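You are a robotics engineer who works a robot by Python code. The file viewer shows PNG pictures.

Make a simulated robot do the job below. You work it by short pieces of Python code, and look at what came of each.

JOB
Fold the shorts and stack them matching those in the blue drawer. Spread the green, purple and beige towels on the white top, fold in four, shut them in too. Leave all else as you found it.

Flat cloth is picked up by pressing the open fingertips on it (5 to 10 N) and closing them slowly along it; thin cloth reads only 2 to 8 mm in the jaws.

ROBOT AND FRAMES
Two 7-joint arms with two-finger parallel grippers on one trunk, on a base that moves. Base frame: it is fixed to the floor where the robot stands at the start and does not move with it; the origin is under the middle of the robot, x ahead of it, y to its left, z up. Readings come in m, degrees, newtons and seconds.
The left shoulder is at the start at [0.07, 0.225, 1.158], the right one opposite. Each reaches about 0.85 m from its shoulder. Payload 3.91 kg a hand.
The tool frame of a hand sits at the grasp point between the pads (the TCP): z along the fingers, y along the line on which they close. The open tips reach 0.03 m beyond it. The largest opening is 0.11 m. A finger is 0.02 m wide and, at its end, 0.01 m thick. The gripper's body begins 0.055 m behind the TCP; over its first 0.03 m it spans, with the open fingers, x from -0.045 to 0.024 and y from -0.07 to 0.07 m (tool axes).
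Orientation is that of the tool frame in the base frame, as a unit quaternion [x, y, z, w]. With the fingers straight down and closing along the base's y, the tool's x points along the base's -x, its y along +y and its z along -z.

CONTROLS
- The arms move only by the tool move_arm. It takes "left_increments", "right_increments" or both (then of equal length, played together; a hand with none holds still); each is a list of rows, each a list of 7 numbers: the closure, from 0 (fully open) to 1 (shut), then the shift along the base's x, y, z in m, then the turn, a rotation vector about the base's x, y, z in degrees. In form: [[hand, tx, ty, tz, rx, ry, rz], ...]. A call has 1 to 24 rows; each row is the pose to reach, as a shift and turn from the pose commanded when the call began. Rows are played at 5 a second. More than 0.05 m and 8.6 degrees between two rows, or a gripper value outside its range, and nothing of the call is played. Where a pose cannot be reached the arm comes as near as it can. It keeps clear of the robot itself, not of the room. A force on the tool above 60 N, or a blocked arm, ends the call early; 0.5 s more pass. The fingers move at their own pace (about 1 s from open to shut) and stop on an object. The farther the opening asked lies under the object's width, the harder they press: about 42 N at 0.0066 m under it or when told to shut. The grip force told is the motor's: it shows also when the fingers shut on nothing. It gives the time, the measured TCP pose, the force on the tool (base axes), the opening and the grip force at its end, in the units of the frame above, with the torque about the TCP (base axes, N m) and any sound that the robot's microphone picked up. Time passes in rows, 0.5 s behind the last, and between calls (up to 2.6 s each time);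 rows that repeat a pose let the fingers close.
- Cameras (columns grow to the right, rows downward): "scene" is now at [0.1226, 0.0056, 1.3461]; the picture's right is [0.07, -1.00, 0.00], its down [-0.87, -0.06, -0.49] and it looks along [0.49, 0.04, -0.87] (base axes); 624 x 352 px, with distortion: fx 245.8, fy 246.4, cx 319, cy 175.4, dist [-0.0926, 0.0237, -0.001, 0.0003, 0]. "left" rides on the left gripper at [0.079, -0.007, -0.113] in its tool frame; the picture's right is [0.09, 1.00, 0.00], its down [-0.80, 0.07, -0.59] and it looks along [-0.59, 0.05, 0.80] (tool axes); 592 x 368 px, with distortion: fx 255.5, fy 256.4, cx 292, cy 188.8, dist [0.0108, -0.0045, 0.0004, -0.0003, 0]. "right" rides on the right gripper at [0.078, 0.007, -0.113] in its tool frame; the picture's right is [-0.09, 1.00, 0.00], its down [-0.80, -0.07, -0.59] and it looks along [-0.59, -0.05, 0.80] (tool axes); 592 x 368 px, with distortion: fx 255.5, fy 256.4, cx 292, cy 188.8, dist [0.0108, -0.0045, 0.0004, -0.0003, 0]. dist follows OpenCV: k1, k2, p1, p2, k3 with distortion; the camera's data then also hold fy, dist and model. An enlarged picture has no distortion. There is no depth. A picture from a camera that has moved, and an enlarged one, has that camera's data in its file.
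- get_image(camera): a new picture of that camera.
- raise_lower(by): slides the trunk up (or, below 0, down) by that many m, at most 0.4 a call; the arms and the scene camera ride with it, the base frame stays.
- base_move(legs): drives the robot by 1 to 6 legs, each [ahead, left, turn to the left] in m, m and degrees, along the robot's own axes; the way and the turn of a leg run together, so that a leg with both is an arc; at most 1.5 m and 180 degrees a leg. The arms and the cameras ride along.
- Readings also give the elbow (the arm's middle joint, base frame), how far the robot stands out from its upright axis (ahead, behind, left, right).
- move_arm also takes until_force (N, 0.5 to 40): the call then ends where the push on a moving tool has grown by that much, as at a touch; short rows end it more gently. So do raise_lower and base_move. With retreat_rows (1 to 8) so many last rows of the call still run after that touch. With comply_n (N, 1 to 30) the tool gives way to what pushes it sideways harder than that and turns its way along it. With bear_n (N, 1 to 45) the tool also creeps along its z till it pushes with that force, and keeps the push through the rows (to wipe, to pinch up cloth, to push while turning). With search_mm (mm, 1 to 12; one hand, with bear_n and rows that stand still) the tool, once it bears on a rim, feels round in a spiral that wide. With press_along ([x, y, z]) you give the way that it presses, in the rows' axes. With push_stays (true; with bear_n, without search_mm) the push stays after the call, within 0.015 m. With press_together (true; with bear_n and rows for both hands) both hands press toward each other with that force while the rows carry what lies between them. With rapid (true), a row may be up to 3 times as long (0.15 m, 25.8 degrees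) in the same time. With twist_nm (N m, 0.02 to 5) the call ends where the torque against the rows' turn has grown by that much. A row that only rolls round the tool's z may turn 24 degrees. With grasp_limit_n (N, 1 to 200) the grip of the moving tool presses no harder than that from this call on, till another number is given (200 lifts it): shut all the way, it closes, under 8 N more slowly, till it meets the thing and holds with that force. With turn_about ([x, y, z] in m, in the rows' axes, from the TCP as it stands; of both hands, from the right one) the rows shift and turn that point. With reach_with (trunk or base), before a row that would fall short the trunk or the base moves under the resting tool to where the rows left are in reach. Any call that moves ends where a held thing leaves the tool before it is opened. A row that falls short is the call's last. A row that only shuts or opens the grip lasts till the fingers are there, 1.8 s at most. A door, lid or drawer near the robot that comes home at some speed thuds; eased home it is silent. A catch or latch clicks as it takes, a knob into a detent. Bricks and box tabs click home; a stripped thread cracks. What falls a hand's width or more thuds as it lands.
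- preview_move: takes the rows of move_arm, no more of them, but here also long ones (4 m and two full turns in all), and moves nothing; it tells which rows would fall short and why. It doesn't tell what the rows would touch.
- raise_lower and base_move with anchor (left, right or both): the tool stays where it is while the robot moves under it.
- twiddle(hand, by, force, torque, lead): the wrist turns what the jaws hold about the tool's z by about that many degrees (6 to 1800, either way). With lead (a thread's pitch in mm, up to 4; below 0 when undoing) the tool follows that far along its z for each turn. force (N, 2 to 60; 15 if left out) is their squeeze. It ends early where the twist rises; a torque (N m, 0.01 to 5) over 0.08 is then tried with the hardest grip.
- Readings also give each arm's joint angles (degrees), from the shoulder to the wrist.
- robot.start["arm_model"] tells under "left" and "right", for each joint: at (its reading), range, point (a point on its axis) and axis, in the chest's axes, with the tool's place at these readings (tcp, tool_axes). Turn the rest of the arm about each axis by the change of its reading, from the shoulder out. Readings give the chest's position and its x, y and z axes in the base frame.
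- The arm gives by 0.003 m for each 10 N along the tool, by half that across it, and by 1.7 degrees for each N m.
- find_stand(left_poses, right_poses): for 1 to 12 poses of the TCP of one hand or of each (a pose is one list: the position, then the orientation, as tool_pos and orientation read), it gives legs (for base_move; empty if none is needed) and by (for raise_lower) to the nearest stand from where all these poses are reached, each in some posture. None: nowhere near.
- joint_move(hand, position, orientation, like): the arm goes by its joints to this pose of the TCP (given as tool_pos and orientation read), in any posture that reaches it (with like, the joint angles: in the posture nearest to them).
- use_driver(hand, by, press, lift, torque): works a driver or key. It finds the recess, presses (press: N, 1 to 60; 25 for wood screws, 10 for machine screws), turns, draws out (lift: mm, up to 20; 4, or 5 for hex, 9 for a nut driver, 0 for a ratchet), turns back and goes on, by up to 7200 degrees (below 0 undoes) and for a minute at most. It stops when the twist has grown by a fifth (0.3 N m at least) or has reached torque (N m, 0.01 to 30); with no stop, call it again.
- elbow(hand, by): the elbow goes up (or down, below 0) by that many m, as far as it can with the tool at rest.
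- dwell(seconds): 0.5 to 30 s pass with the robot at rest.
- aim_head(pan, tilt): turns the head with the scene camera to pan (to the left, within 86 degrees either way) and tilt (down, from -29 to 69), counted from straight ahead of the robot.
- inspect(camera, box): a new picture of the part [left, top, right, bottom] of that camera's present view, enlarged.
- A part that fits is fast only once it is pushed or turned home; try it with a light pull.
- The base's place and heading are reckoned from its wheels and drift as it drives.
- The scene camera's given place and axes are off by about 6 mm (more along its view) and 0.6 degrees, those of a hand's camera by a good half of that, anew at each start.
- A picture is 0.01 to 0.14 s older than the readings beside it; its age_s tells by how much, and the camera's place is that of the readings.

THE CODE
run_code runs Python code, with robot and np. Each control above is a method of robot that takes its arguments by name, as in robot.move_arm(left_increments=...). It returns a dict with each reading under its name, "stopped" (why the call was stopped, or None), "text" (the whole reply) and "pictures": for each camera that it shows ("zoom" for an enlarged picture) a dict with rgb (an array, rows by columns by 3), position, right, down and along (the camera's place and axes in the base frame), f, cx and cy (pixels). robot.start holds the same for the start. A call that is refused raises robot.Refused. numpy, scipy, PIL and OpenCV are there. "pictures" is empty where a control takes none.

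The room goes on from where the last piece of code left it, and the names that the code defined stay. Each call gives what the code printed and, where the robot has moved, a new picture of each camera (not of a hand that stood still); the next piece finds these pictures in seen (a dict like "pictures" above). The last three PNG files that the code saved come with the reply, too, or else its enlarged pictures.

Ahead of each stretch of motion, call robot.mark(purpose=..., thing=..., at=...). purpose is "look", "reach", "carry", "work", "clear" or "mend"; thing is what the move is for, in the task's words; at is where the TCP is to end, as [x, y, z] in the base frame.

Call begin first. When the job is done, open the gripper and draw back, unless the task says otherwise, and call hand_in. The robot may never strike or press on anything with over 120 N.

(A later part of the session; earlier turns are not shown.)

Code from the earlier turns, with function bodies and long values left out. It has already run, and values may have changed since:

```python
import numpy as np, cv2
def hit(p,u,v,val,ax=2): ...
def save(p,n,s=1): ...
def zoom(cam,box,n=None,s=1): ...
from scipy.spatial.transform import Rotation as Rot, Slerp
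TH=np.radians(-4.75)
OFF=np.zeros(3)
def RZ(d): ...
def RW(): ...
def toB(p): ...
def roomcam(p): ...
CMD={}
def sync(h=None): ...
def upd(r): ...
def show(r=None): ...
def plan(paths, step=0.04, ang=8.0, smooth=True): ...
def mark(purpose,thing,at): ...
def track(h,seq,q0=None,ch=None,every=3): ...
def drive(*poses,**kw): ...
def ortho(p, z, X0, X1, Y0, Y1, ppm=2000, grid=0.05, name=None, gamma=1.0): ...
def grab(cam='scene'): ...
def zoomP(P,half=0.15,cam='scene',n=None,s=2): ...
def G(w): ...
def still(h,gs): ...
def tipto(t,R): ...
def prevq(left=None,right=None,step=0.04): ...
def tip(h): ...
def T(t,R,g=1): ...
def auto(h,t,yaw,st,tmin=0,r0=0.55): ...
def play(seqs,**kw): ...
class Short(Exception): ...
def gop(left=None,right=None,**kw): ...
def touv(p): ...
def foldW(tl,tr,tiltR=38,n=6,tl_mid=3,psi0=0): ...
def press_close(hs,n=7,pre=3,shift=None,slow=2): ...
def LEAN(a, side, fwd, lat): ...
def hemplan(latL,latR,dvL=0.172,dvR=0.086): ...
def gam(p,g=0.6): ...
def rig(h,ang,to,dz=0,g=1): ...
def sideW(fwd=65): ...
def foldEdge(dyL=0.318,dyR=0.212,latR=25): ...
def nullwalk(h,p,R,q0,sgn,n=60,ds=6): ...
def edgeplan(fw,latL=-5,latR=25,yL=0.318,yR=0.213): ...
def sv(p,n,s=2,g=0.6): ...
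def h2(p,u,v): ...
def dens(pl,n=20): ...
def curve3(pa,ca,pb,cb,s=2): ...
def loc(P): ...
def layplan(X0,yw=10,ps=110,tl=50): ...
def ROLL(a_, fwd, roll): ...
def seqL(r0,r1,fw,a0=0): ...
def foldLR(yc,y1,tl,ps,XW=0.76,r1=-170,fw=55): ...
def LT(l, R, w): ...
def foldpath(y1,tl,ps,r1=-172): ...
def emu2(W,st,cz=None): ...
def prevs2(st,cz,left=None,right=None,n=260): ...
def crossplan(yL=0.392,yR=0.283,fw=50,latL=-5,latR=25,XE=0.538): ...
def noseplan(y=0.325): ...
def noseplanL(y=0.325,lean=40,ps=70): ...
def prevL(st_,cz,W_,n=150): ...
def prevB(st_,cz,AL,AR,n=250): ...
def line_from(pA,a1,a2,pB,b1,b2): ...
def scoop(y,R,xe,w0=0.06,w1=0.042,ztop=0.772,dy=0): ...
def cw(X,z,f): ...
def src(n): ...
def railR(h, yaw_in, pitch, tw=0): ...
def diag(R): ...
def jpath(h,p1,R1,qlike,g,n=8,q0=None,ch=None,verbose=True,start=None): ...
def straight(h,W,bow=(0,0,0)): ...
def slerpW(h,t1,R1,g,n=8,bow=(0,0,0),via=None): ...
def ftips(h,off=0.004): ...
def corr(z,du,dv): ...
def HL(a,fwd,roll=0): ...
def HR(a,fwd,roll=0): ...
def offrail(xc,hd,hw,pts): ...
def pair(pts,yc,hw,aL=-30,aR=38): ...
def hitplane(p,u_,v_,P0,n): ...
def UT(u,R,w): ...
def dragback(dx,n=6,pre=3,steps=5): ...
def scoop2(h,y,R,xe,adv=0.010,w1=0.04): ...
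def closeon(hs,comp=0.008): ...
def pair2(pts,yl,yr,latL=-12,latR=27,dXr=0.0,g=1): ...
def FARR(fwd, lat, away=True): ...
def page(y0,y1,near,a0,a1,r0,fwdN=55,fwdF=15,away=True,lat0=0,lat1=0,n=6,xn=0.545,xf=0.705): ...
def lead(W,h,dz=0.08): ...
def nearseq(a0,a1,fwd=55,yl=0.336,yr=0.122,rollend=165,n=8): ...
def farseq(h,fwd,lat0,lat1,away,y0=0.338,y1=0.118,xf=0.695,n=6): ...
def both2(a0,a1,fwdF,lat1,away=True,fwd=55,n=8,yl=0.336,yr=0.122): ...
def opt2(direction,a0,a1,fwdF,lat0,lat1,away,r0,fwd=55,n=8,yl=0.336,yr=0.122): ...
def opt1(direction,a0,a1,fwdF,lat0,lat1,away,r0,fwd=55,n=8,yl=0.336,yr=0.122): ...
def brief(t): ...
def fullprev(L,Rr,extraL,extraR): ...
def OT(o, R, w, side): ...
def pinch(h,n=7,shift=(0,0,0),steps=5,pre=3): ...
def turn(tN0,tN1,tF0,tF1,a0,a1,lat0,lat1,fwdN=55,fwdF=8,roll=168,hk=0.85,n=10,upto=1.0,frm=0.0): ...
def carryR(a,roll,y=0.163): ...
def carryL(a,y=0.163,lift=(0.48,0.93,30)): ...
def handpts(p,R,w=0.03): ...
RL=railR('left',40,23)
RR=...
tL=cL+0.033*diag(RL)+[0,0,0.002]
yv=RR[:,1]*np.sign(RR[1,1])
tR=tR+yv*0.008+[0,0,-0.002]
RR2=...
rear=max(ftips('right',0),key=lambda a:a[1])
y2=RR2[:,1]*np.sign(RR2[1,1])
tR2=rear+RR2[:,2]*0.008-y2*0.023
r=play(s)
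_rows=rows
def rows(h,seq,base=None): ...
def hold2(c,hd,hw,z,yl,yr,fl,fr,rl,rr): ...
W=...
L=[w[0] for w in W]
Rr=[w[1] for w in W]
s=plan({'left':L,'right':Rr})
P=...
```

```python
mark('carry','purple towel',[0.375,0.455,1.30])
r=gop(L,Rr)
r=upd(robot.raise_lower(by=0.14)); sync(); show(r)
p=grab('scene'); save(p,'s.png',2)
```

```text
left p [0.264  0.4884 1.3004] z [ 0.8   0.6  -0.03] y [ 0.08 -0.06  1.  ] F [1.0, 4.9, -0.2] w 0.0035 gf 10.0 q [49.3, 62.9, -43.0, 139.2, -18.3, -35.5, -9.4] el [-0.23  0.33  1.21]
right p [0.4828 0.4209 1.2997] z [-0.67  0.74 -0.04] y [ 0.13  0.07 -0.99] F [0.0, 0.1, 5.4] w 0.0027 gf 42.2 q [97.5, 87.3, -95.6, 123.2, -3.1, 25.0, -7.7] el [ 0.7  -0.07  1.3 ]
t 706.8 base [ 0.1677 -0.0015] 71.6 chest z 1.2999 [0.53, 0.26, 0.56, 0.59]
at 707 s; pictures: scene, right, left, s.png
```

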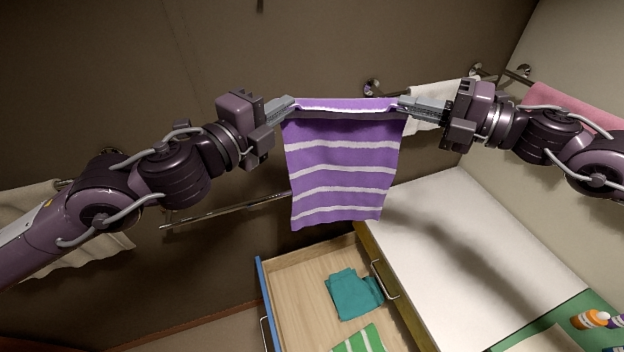

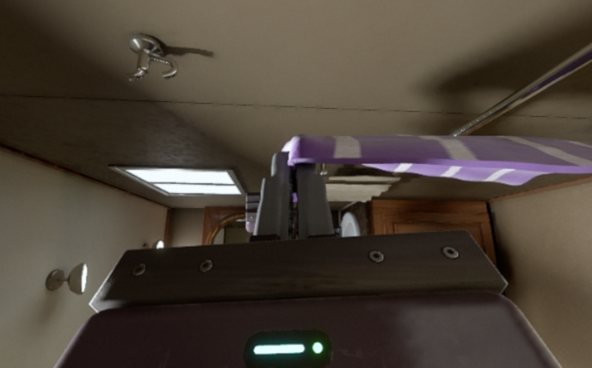

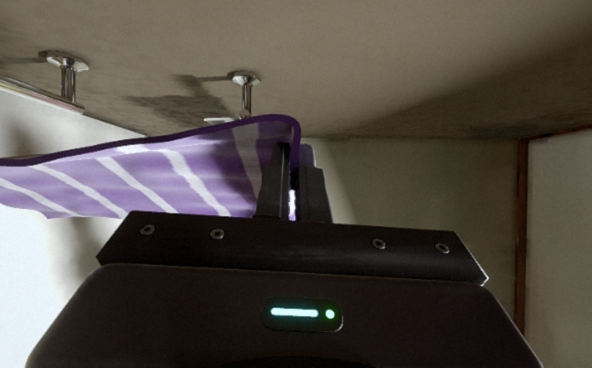

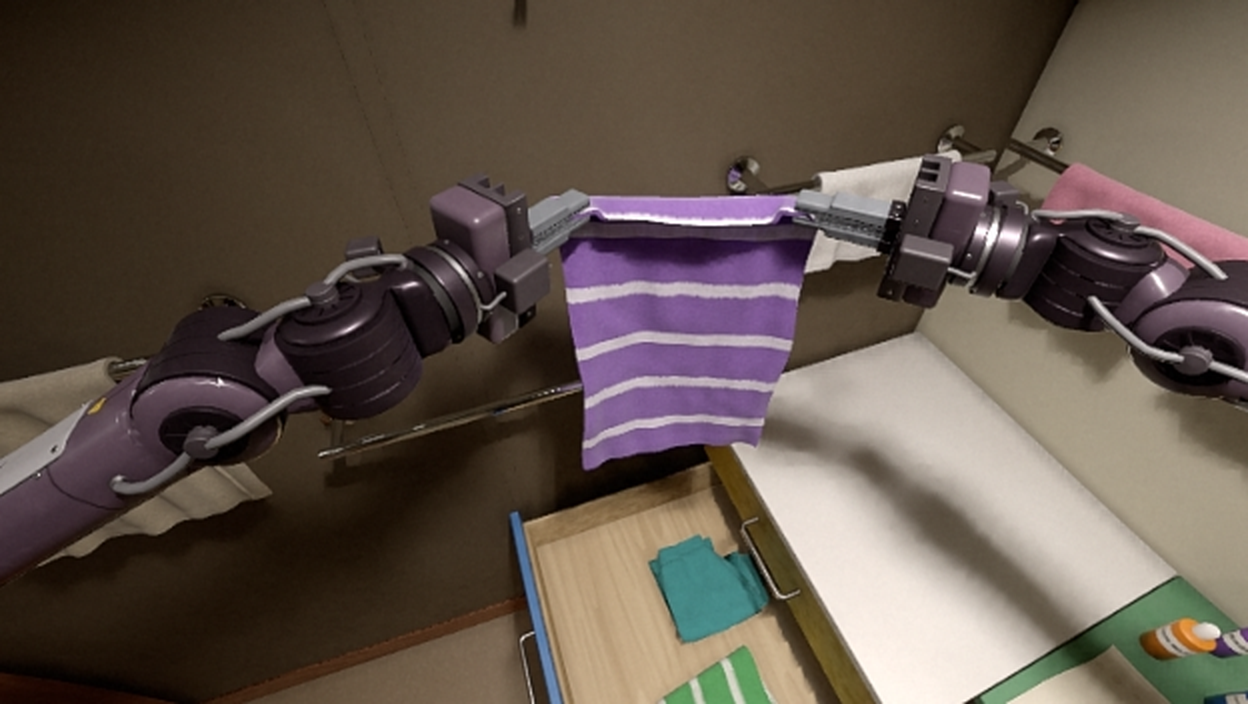

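```python
zr2=roomcam(zoom('right',(230,100,390,215),'zr.png',2))
zG=roomcam(zoom('scene',(370,85,460,135),'zG.png',1))
```

```text
at 710 s; pictures: zr.png, zG.png
```

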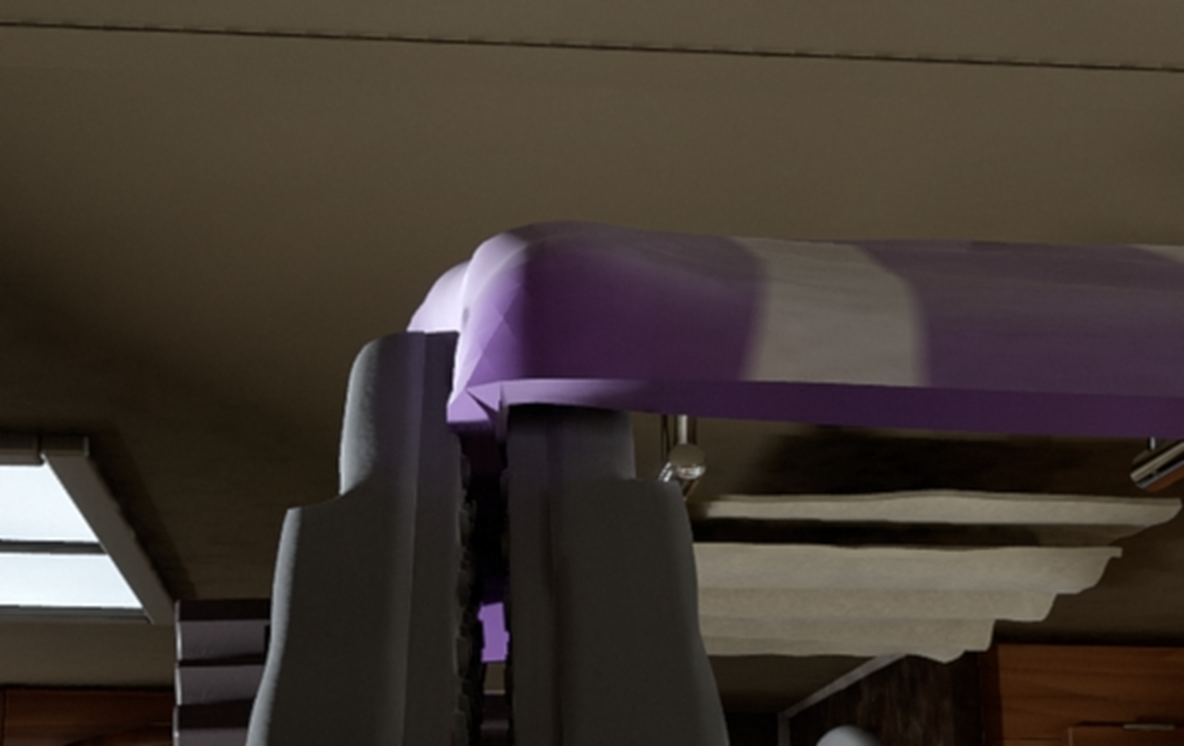

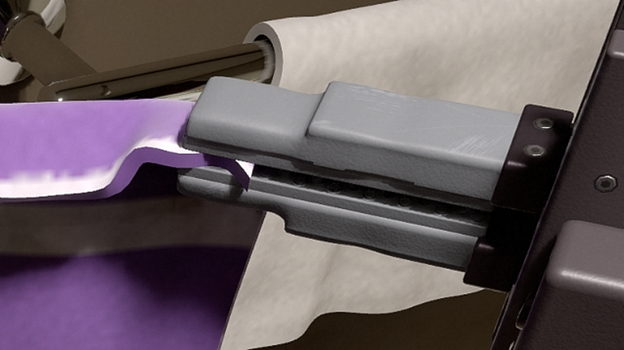

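```python
mark('carry','purple towel',[0.65,0.14,1.30])
r=drive((0.152,-0.02,17.5)); show(r)
r=upd(robot.aim_head(pan=9,tilt=52)); sync()
pS=grab('scene'); save(pS,'s.png',2)
zT=roomcam(zoom('scene',(180,95,420,275),'zT.png',2))
```

```text
left p [0.613  0.1757 1.3009] z [ 0.95 -0.32 -0.03] y [ 0.  -0.1  1. ] F [3.8, 2.6, -1.3] w 0.0035 gf 9.5 q [49.5, 62.8, -42.9, 139.1, -18.6, -35.5, -9.1] el [0.2  0.5  1.21]
right p [ 0.6801 -0.043   1.3002] z [ 0.23  0.97 -0.03] y [ 0.13 -0.06 -0.99] F [2.3, 0.7, 3.5] w 0.0027 gf 42.0 q [97.5, 87.3, -95.6, 123.2, -2.9, 25.0, -7.5] el [ 0.39 -0.5   1.3 ]
t 712.8 base [ 0.1476 -0.0218] 15.8 chest z 1.2999 [0.53, 0.26, 0.56, 0.59]
at 714 s; pictures: scene, right, left, s.png, zT.png
```

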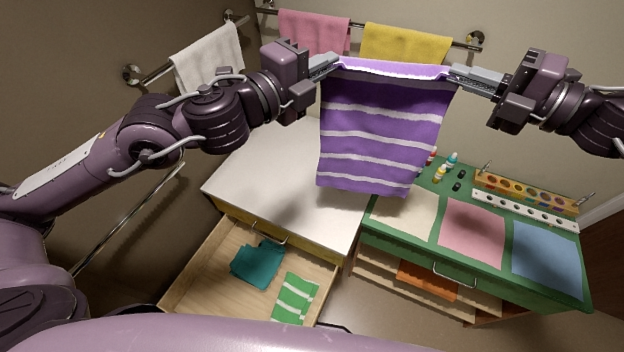

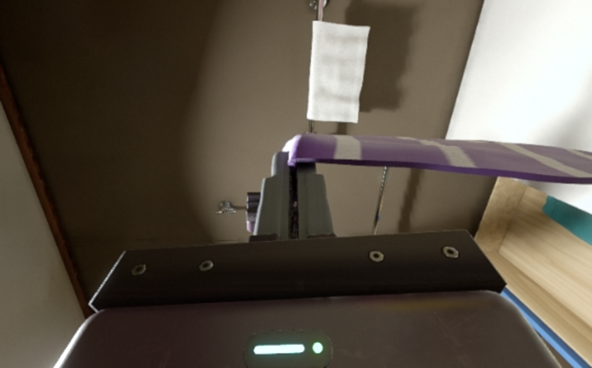

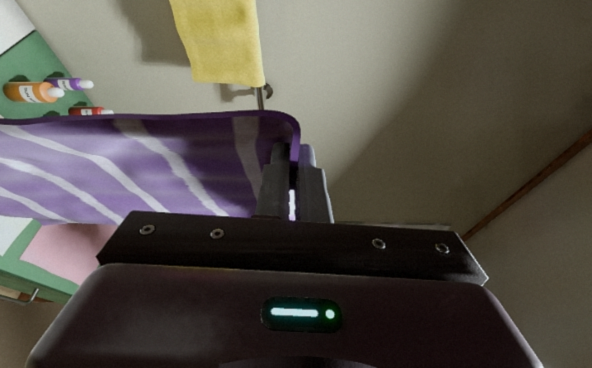

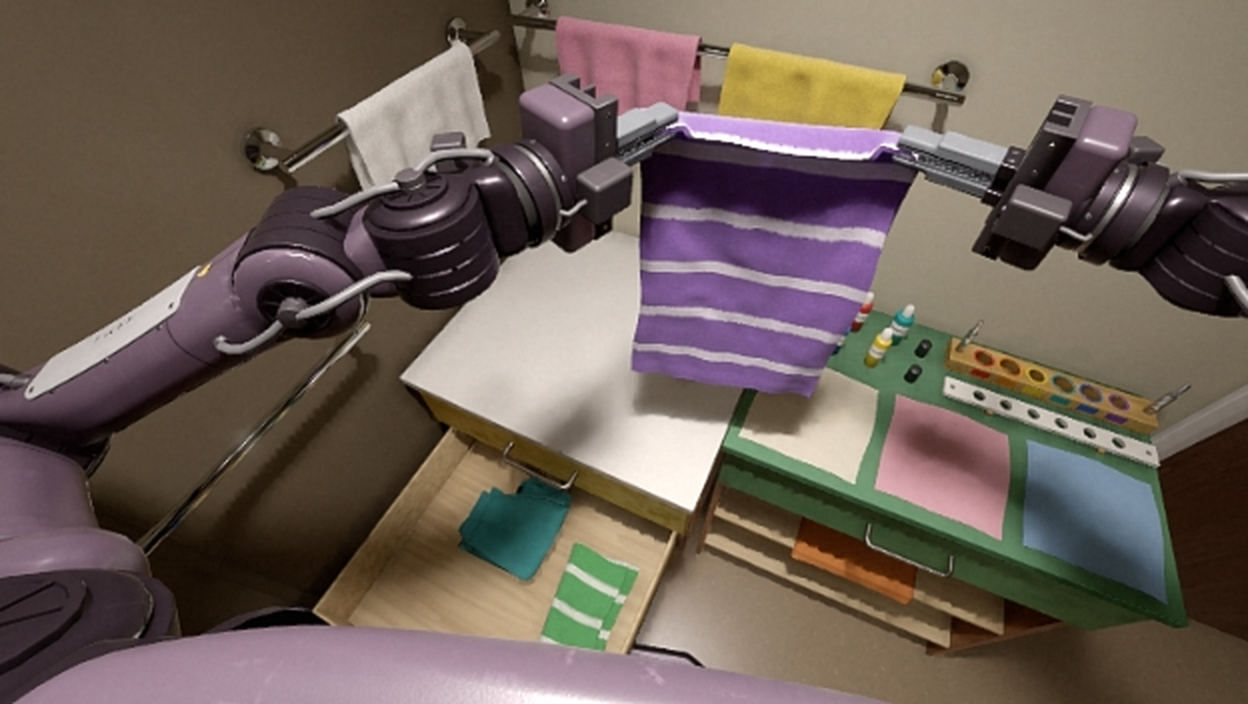

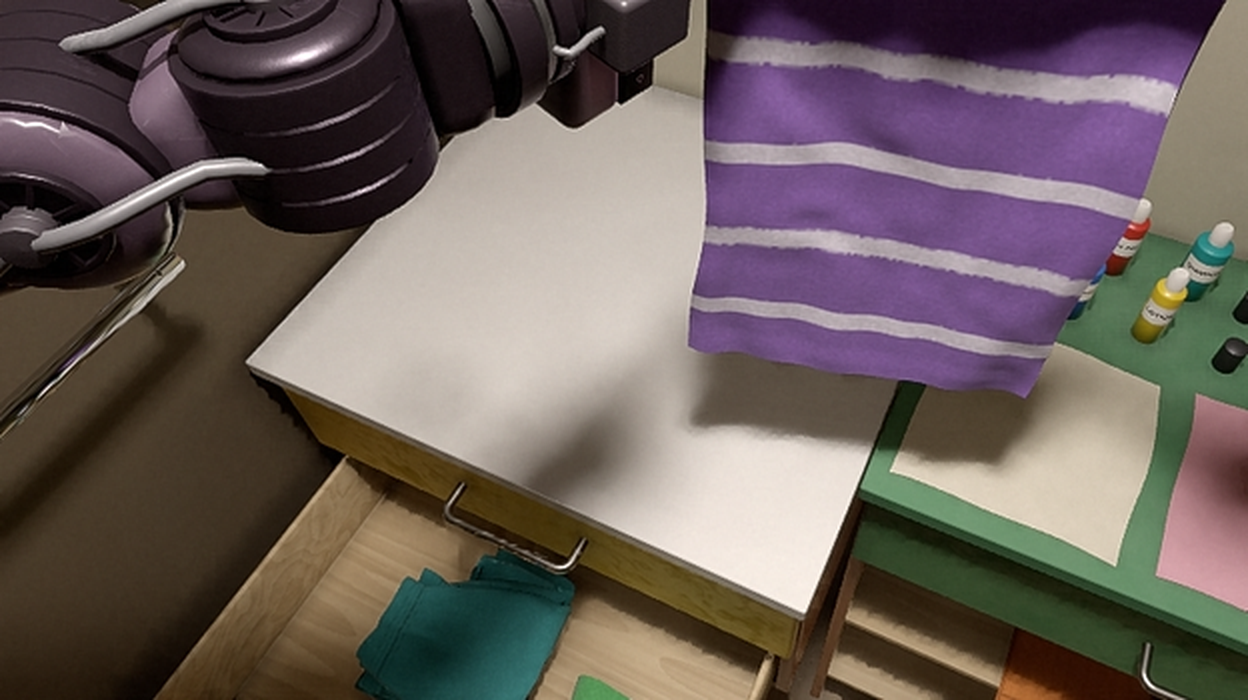

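```python
FL=hit(zT,247/2,362/2,0.76);FR=hit(zT,805/2,613/2,0.76); print(FL,FR)
REF_FL=np.array([0.5494,0.6428,0.76]);REF_FR=np.array([0.5472,0.0616,0.76])
def rereg(FL,FR,apply=True):
    global TH,OFF
    a=np.arctan2(*(FL-FR)[[1,0]])-np.arctan2(*(REF_FL-REF_FR)[[1,0]])
    mB=toB((FL+FR)/2); print('rot',np.degrees(a).round(2),'shift',((FL+FR)/2-(REF_FL+REF_FR)/2).round(4))
    if apply:
        TH=TH+a; m=(REF_FL+REF_FR)/2; OFF=mB-m@RW().T; OFF[2]=0; sync()
print(OFF,TH); rereg(FL,FR,False)
tl,tr=tip('left'),tip('right'); u=(tl-tr)/np.linalg.norm(tl-tr); nf=np.array([u[1],-u[0],0])
for off in(0.0,0.01,0.02):
    a_=hitplane(zT,688/2,347/2,tl+nf*off,nf); b_=hitplane(zT,1026/2,398/2,tl+nf*off,nf); print(off,a_.round(3),b_.round(3),np.linalg.norm(a_-b_).round(3))
```

```text
[0.5515 0.6412 0.76  ] [0.5485 0.0592 0.76  ]
[0. 0. 0.] -0.08290313946973066
rot -0.07 shift [ 0.0017 -0.002   0.    ]
0.0 [0.632 0.201 0.941] [ 0.693 -0.037  0.941] 0.246
0.01 [0.641 0.206 0.926] [ 0.704 -0.039  0.927] 0.252
0.02 [0.651 0.21  0.912] [ 0.714 -0.04   0.913] 0.259
at 714 s; pictures: none, as the robot has not moved
```

```python
def pair3(pts,yl,yr):
    L=[];Rr=[]
    for q in pts:
        X,z,fwd,al,ar=q[:5]; dy=q[5] if len(q)>5 else 0
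        L.append(T([X,yl+dy,z],HL(al,fwd),1)); Rr.append(T([X,yr+dy,z],HR(ar,fwd),1))
    return L,Rr
S1=[(0.76,1.26,88,-23,62,-0.02),(0.90,1.195,86,-22,52),(0.953,1.175,86,-22,49),(0.953,1.158,85,-22,49),(0.89,1.108,82,-22,53),(0.74,0.958,68,-26,62),(0.60,0.807,55,-30,70)]
S2=[(0.579,0.787,52,-30,72),(0.568,0.777,50,-30,72)]
L,Rr=pair3(S1+S2,0.320,0.117); print(prevq(L,Rr))
print(max(handpts(p_,R_,0.01)[:,0].max() for p_,R_,g_ in Rr), handpts(*Rr[-1][:2],0.02)[:,2].min())
s=plan({'left':L,'right':Rr})
for h in s: print(h); track(h,s[h],every=5)
```

```text
every row is in reach
0.9614047854815974 0.7616791111376204
left
0 [0.64 0.2  1.29] [ 48.  64. -43. 133. -16. -27. -11.] err 0.1 0.1 el [0.2  0.5  1.22]
5 [0.78 0.32 1.24] [ 54.  52. -47.  94. -17.   1. -21.] err 0.2 0.0 el [0.26 0.48 1.19]
10 [0.91 0.33 1.15] [ 67.  25. -58.  45. -17.  17. -34.] err 0.0 0.0 el [0.38 0.39 1.2 ]
15 [0.77 0.33 1.02] [ 46.  48. -59.  79. -14.   9. -32.] err 0.1 0.0 el [0.26 0.46 1.16]
20 [0.63 0.33 0.88] [ 31.  59. -65.  88.  -9.   9. -37.] err 0.0 0.0 el [0.18 0.48 1.16]
23 [0.55 0.33 0.8 ] [ 25.  61. -70.  88.  -7.   7. -41.] err 0.0 0.0 el [0.16 0.48 1.16]
right
0 [ 0.69 -0.02  1.29] [ 96.  82. -96. 122.  -1.  18.  -6.] err 0.1 0.0 el [ 0.42 -0.49  1.3 ]
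5 [0.79 0.08 1.24] [ 89.  56. -98. 105.   6.  -6.  -2.] err 0.1 0.0 el [ 0.52 -0.4   1.29]
10 [0.92 0.09 1.15] [ 81.  36. -99.  71.  11.  -1.  -2.] err 0.0 0.0 el [ 0.56 -0.31  1.26]
15 [0.78 0.09 1.02] [  75.   45. -108.   92.   12.   -6.  -11.] err 0.0 0.0 el [ 0.54 -0.35  1.23]
20 [0.64 0.09 0.88] [  65.   41. -117.   96.   14.  -11.  -20.] err 0.0 0.0 el [ 0.53 -0.34  1.19]
23 [0.56 0.1  0.8 ] [  59.   34. -122.   93.   12.  -16.  -23.] err 0.0 0.0 el [ 0.53 -0.31  1.16]
at 714 s; pictures: scene
```

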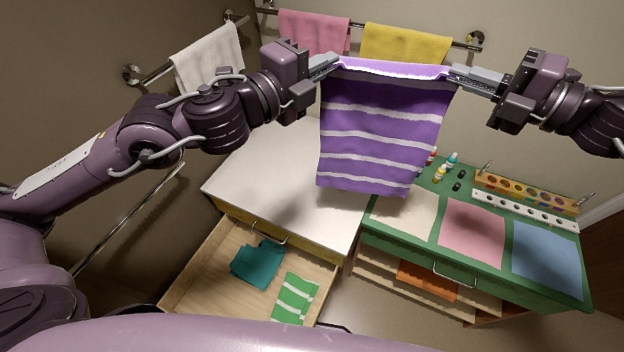

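```python
mark('carry','purple towel',[0.90,0.22,1.20])
L,Rr=pair3([(0.76,1.265,88,-23,62,-0.02),(0.89,1.215,86,-22,52),(0.93,1.20,86,-22,49)],0.320,0.117)
r=gop(L,Rr,step=[0.04,0.035,0.015]); show(r)
zT=roomcam(zoom('scene',(280,55,420,177),'zT.png',2))
```

```text
> left joints allow a turn about the tool's z of: [210.0, -300.0]
  > right joints allow a turn about the tool's z of: [260.0, -200.0]
left p [0.9029 0.3288 1.2004] z [ 0.92 -0.38 -0.06] y [ 0.06 -0.02  1.  ] F [3.1, -3.2, -0.7] w 0.0036 gf 9.5 q [66.4, 29.2, -53.3, 55.6, -19.9, 12.2, -32.5] el [0.36 0.41 1.2 ]
right p [0.9093 0.0993 1.2009] z [ 0.64  0.76 -0.07] y [-0.04 -0.05 -1.  ] F [2.9, 5.8, 5.8] w 0.0027 gf 42.0 q [85.1, 40.1, -97.5, 78.9, 7.6, -5.0, -1.6] el [ 0.56 -0.33  1.28]
t 716.9 base [ 0.1476 -0.0219] 15.8 chest z 1.3013 [0.85, 0.26, 0.43, 0.48]
at 717 s; pictures: scene, right, left, zT.png
```

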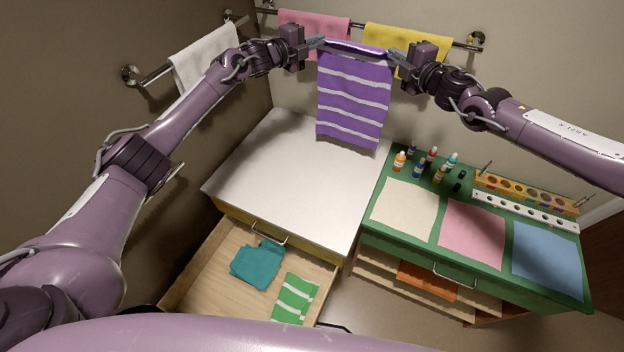

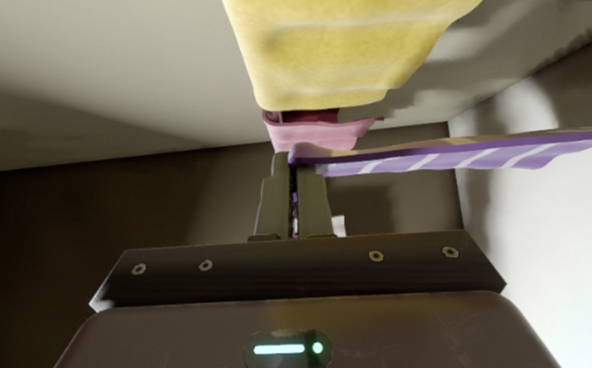

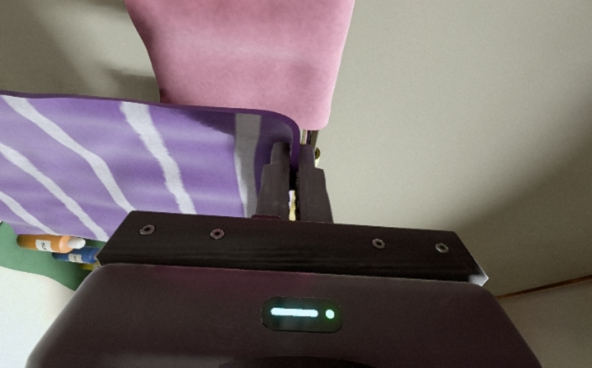

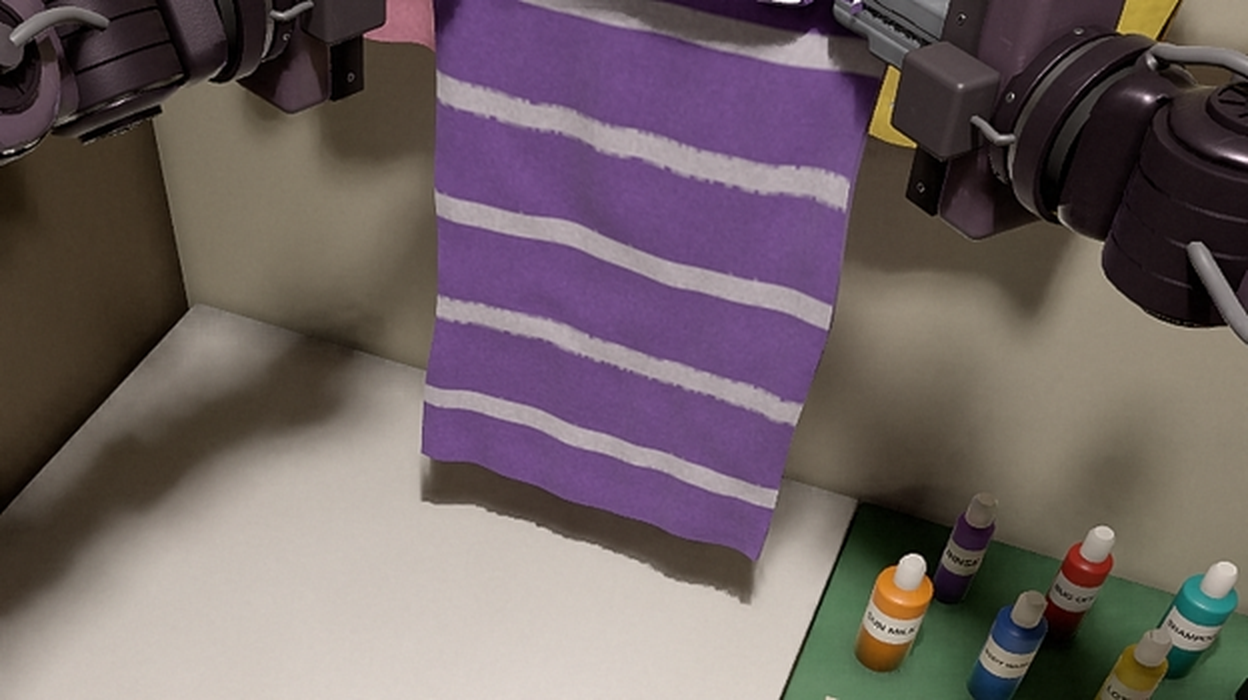

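```python
mark('work','purple towel',[0.57,0.22,0.82])
L,Rr=pair3([(0.953,1.172,86,-22,49),(0.953,1.157,85,-22,49),(0.89,1.108,82,-22,53),(0.74,0.958,68,-26,62),(0.60,0.807,55,-30,70)],0.320,0.117)
r=gop(L,Rr,step=[0.02,0.015,0.028,0.033,0.03]); show(r)
zT=zoomP([0.76,0.25,0.76],0.27,n='zT.png')
im=ortho(zT,0.763,0.50,1.02,0.03,0.45,2000,0.05,'o.png')
```

```text
> left joints allow a turn about the tool's z of: [150.0, -280.0]
  > right joints allow a turn about the tool's z of: [270.0, -160.0]
left p [0.5776 0.3321 0.8241] z [ 0.71 -0.42 -0.56] y [ 0.49 -0.29  0.83] F [5.0, -2.7, -1.4] w 0.0036 gf 10.0 q [23.5, 59.8, -64.8, 88.2, -7.6, 9.8, -41.7] el [0.16 0.47 1.15]
right p [0.5894 0.0983 0.8252] z [ 0.28  0.77 -0.57] y [-0.2  -0.54 -0.82] F [1.1, 3.9, 3.6] w 0.0027 gf 41.8 q [60.3, 36.9, -120.3, 94.8, 15.5, -13.8, -23.4] el [ 0.53 -0.32  1.17]
t 721.1 base [ 0.1476 -0.0218] 15.8 chest z 1.3001 [0.54, 0.26, 0.55, 0.47]
at 721 s; pictures: scene, right, left, zT.png, o.png
```

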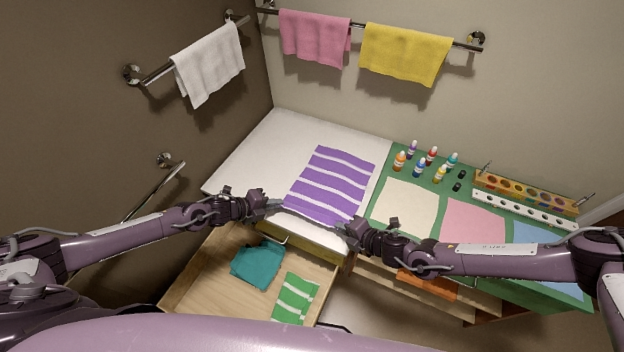

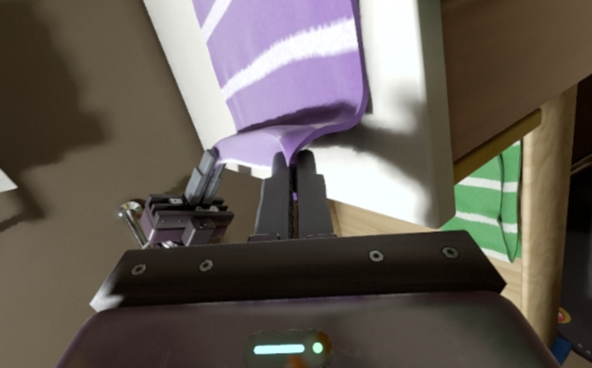

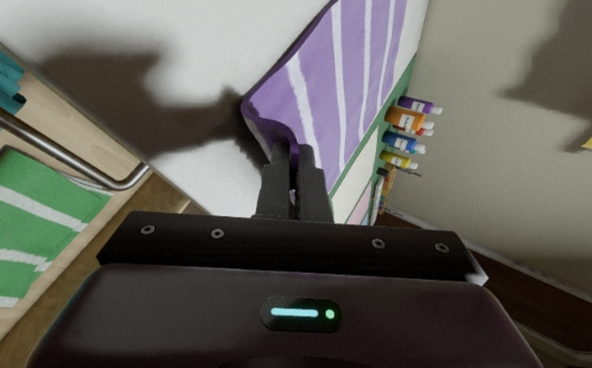

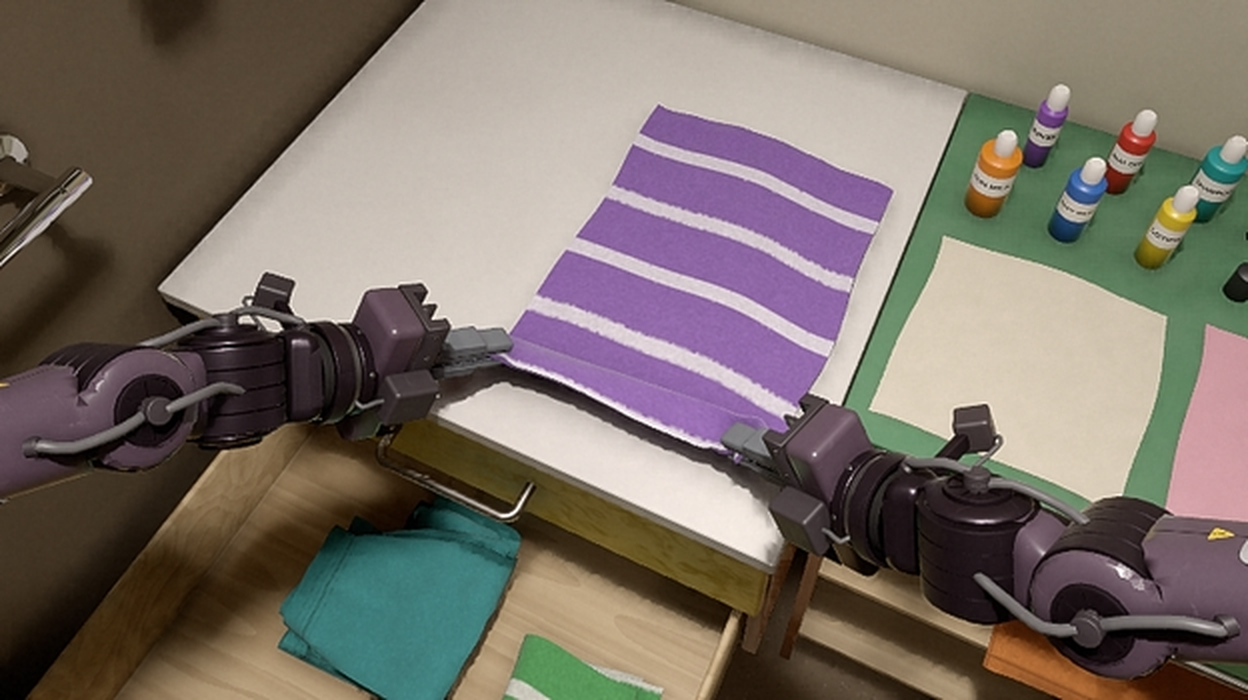

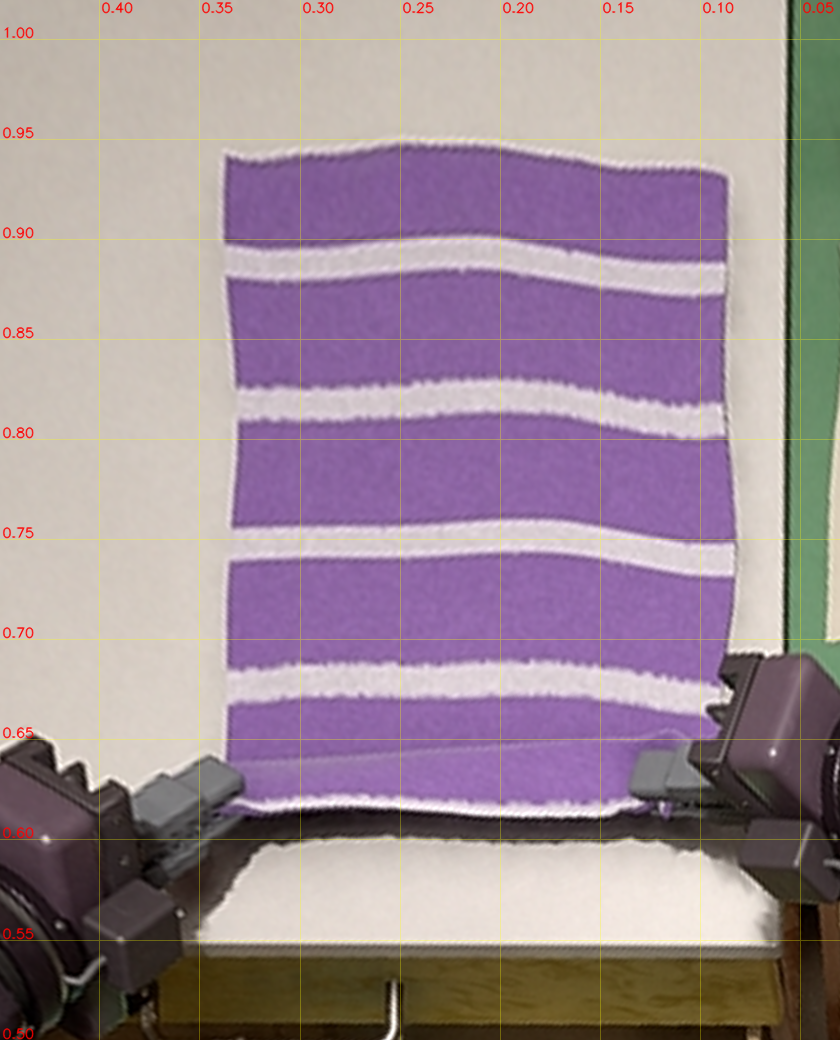

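```python
L=[T([0.570,0.317,0.790],HL(-30,52),1),T([0.547,0.316,0.778],HL(-30,50),1)]
Rr=[T([0.567,0.119,0.791],HR(72,52),1),T([0.541,0.119,0.779],HR(72,50),1)]
r=gop(L,Rr,step=0.02)
mark('clear','purple towel',[0.49,0.21,0.79])
r=play({h:still(h,[G(0.02)]) for h in('left','right')})
RgL=LEAN(0,1,48,-12); RgR=LEAN(0,-1,48,27)
L=[LT([0.522,0.324,0.768],HL(-27,50),0.035),LT([0.503,0.322,0.750],RgL,0.06)]
Rr=[LT([0.525,0.092,0.770],HR(66,50),0.035),LT([0.498,0.090,0.752],RgR,0.06)]
r=gop(L,Rr,step=0.02); show(r)
zT=zoomP([0.76,0.25,0.76],0.27,n='zT.png')
im=ortho(zT,0.763,0.48,1.0,0.03,0.45,2000,0.05,'o.png')
```

```text
> left joints allow a turn about the tool's z of: [150.0, -260.0]
  > right joints allow a turn about the tool's z of: [250.0, -180.0]
left p [0.5011 0.3287 0.7927] z [ 0.73 -0.21 -0.65] y [0.67 0.   0.74] F [4.3, 1.9, 0.1] w 0.06 gf 0.1 q [9.2, 64.7, -63.8, 99.3, 6.0, -6.9, -26.6] el [0.12 0.48 1.16]
right p [0.4973 0.0764 0.7924] z [ 0.66  0.45 -0.6 ] y [-0.67 -0.   -0.74] F [0.7, 0.0, 4.8] w 0.0596 gf 0.2 q [33.6, 26.2, -116.3, 95.7, 56.7, -48.6, -19.4] el [ 0.45 -0.29  1.06]
t 725.9 base [ 0.1476 -0.0218] 15.8 chest z 1.3003 [0.48, 0.26, 0.56, 0.42]
at 726 s; pictures: scene, right, left, zT.png, o.png
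```

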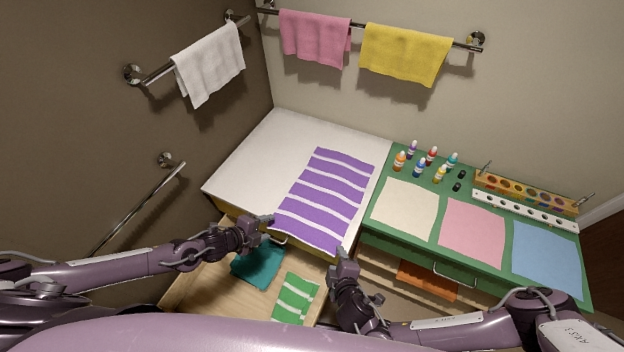

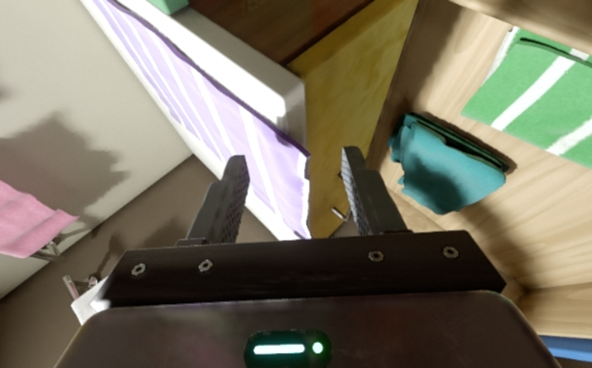

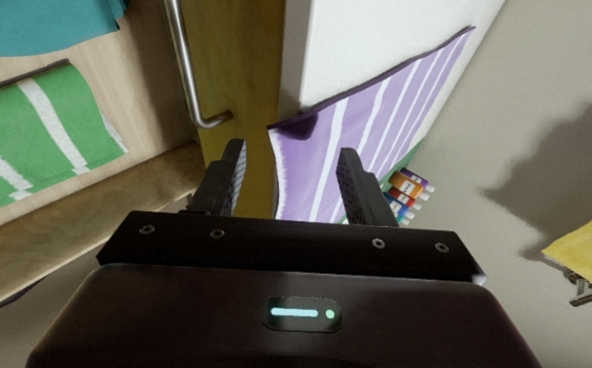

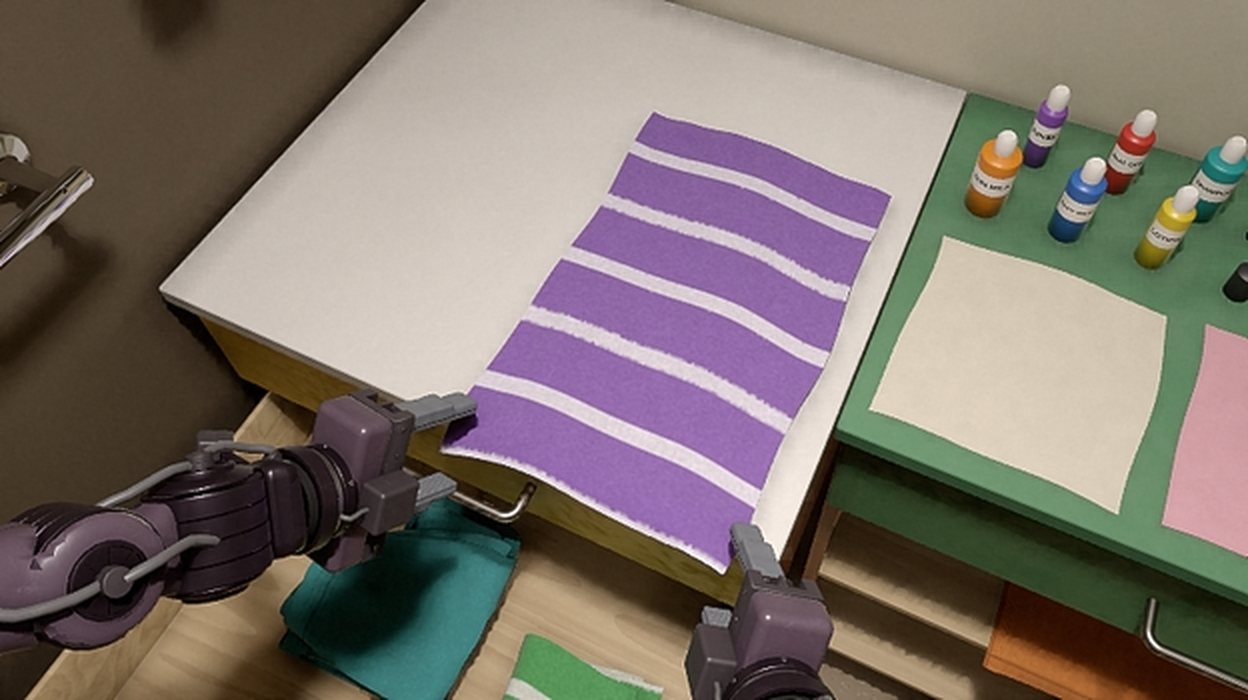

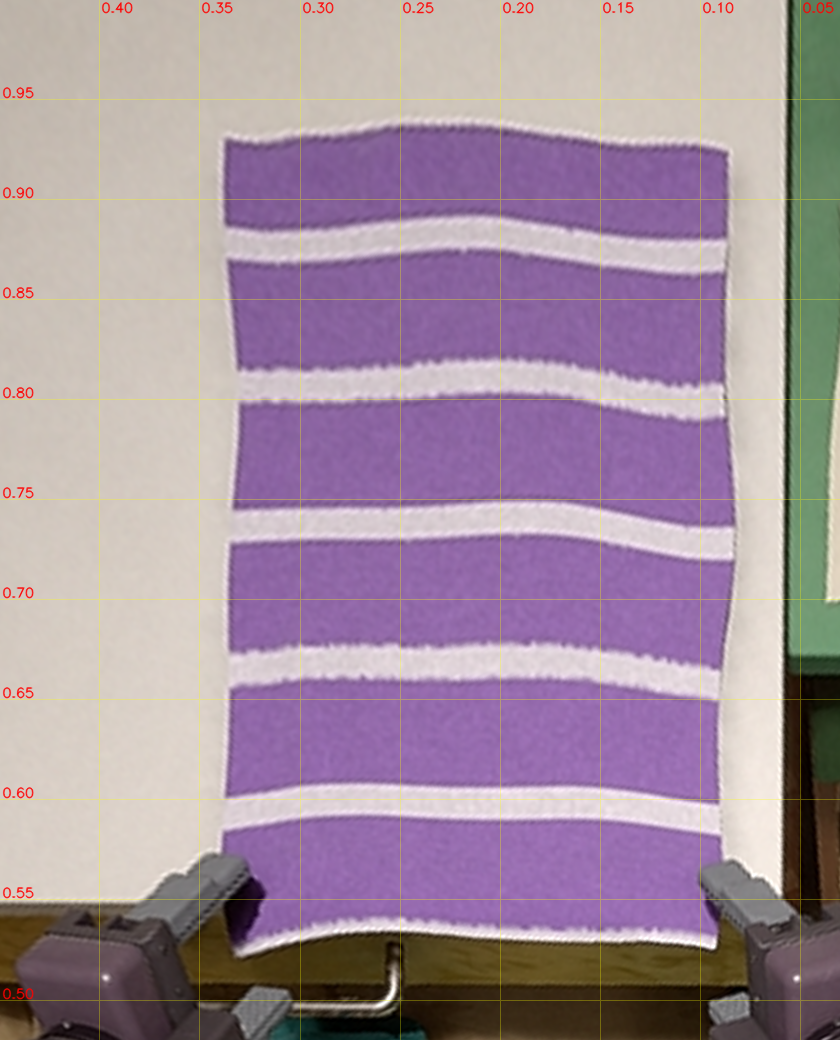

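```python
mark('reach','purple towel',[0.52,0.21,0.80])
def scoop3(y,R,xe,adv=0.005,y0=None):
    y0=y if y0 is None else y0
    return [LT([xe-0.018,y0,0.738],R,0.06),LT([xe-0.002,y,0.738],R,0.056),LT([xe,y,0.752],R,0.05),LT([xe+0.001,y,0.771],R,0.04),LT([xe+adv,y,0.773],R,0.036)]
L=scoop3(0.318,RgL,0.533,0.005); Rr=scoop3(0.109,RgR,0.532,0.007,0.103)
r=gop(L,Rr,step=0.012)
r=closeon(['left','right'],0.009); show(r)
print(tip('left'),tip('right'))
zl=roomcam(zoom('left',(196,90,396,230),'zl.png',1))
zr=roomcam(zoom('right',(196,90,396,230),'zr.png',1))
zT=zoomP([0.58,0.21,0.76],(0.1,0.18),n='zT.png')
```

```text
> left joints allow a turn about the tool's z of: [160.0, -260.0]
  > right joints allow a turn about the tool's z of: [250.0, -210.0]
left p [0.5226 0.3245 0.8   ] z [ 0.73 -0.21 -0.65] y [0.67 0.   0.74] F [3.3, 0.4, 0.0] w 0.0037 gf 7.2 q [13.2, 63.4, -64.7, 99.0, 3.2, -8.6, -25.3] el [0.13 0.48 1.16]
right p [0.5248 0.0958 0.7975] z [ 0.66  0.46 -0.6 ] y [-0.67 -0.   -0.74] F [2.3, 0.9, 4.3] w 0.0034 gf 9.6 q [35.6, 25.6, -112.5, 94.2, 49.3, -49.2, -15.5] el [ 0.46 -0.29  1.07]
t 730.2 base [ 0.1476 -0.0218] 15.8 chest z 1.2992 [0.48, 0.26, 0.56, 0.41]
[0.544  0.318  0.7797] [0.545  0.109  0.7797]
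at 730 s; pictures: scene, right, left, zl.png, zr.png, zT.png
```

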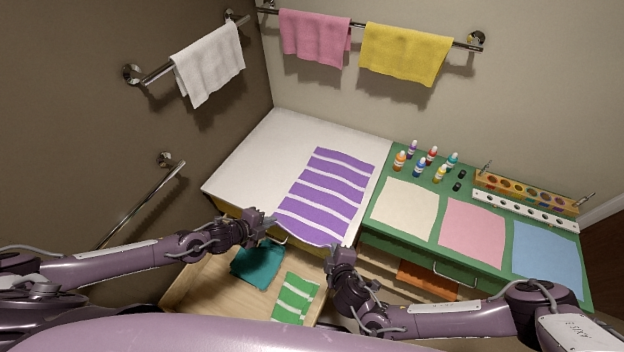

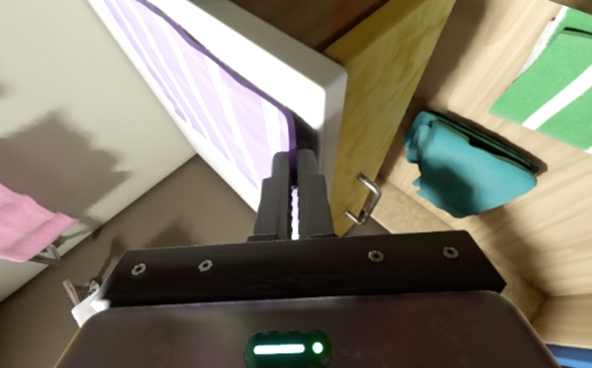

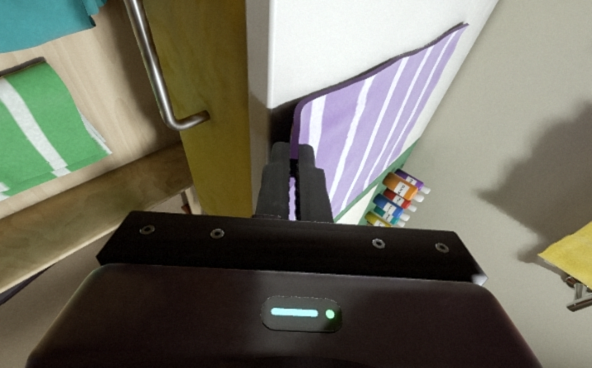

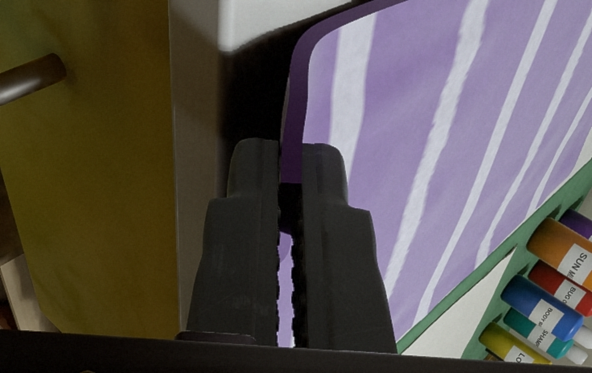

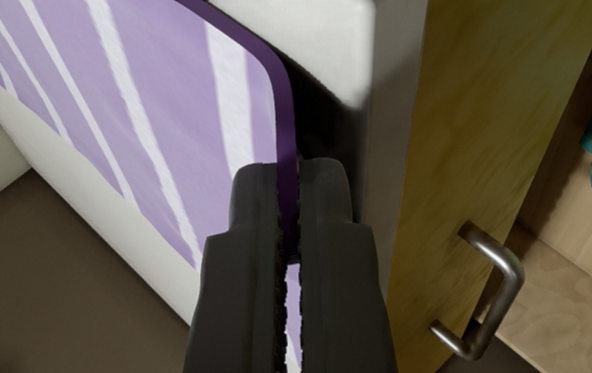

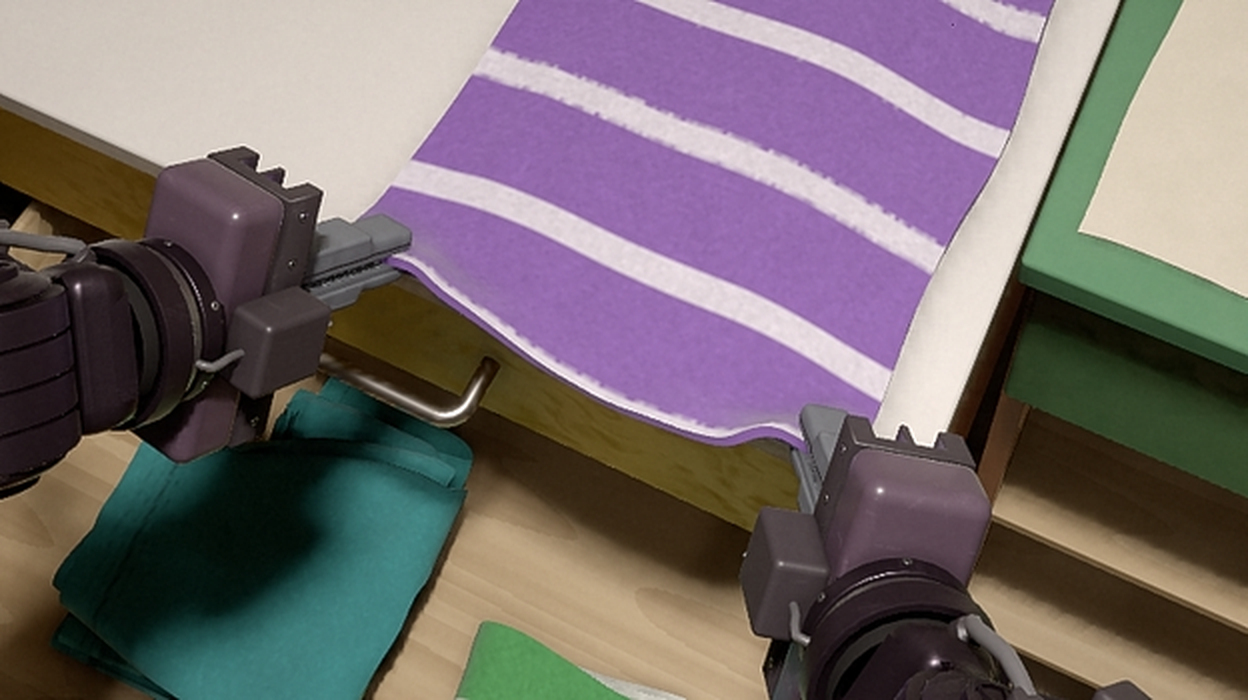

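```python
def fine(L,Rr,step):
    s=plan({h:v for h,v in(('left',L),('right',Rr)) if v},step)
    N=len(next(iter(s.values()))); idx=np.unique(np.linspace(0,N-1,min(N,24)).round().astype(int))
    t=robot.preview_move(**{h+'_increments':rows(h,[s[h][i] for i in idx]) for h in s})['text']
    return N,t[:260]
A=[(0.515,0.82,45),(0.485,0.89,40),(0.462,0.935,35),(0.443,0.943,32)]
L,Rr=pair2(A,0.318,0.109,dXr=0.0,latR=30)
st_=[0.028,0.028,0.028,0.012]
print(fine(L,Rr,st_))
if 'every' in fine(L,Rr,st_)[1]:
    mark('work','purple towel',[0.70,0.21,0.80])
    r=gop(L,Rr,step=st_); show(r)
    zT=zoomP([0.64,0.23,0.76],0.2)
    im=ortho(zT,0.763,0.48,0.9,0.03,0.45,2000,0.05,'o.png')
```

```text
(9, 'every row is in reach')
  > left joints allow a turn about the tool's z of: [180.0, -160.0]
  > right joints allow a turn about the tool's z of: [0.0, -310.0]
left p [0.4274 0.3241 0.9686] z [ 0.52 -0.2  -0.83] y [0.85 0.   0.53] F [3.2, 0.2, 1.4] w 0.0036 gf 6.5 q [19.0, 100.1, -54.8, 136.9, -22.3, -13.8, 6.4] el [0.07 0.5  1.34]
right p [0.4297 0.0948 0.9657] z [ 0.46  0.5  -0.73] y [-0.85 -0.   -0.53] F [1.2, -1.1, 3.1] w 0.0034 gf 9.3 q [51.3, 32.0, -115.1, 133.3, 38.6, -76.5, -4.2] el [ 0.51 -0.3   1.13]
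t 733.0 base [ 0.1476 -0.0219] 15.8 chest z 1.2997 [0.39, 0.26, 0.6, 0.44]
at 733 s; pictures: scene, right, left, o.png
```

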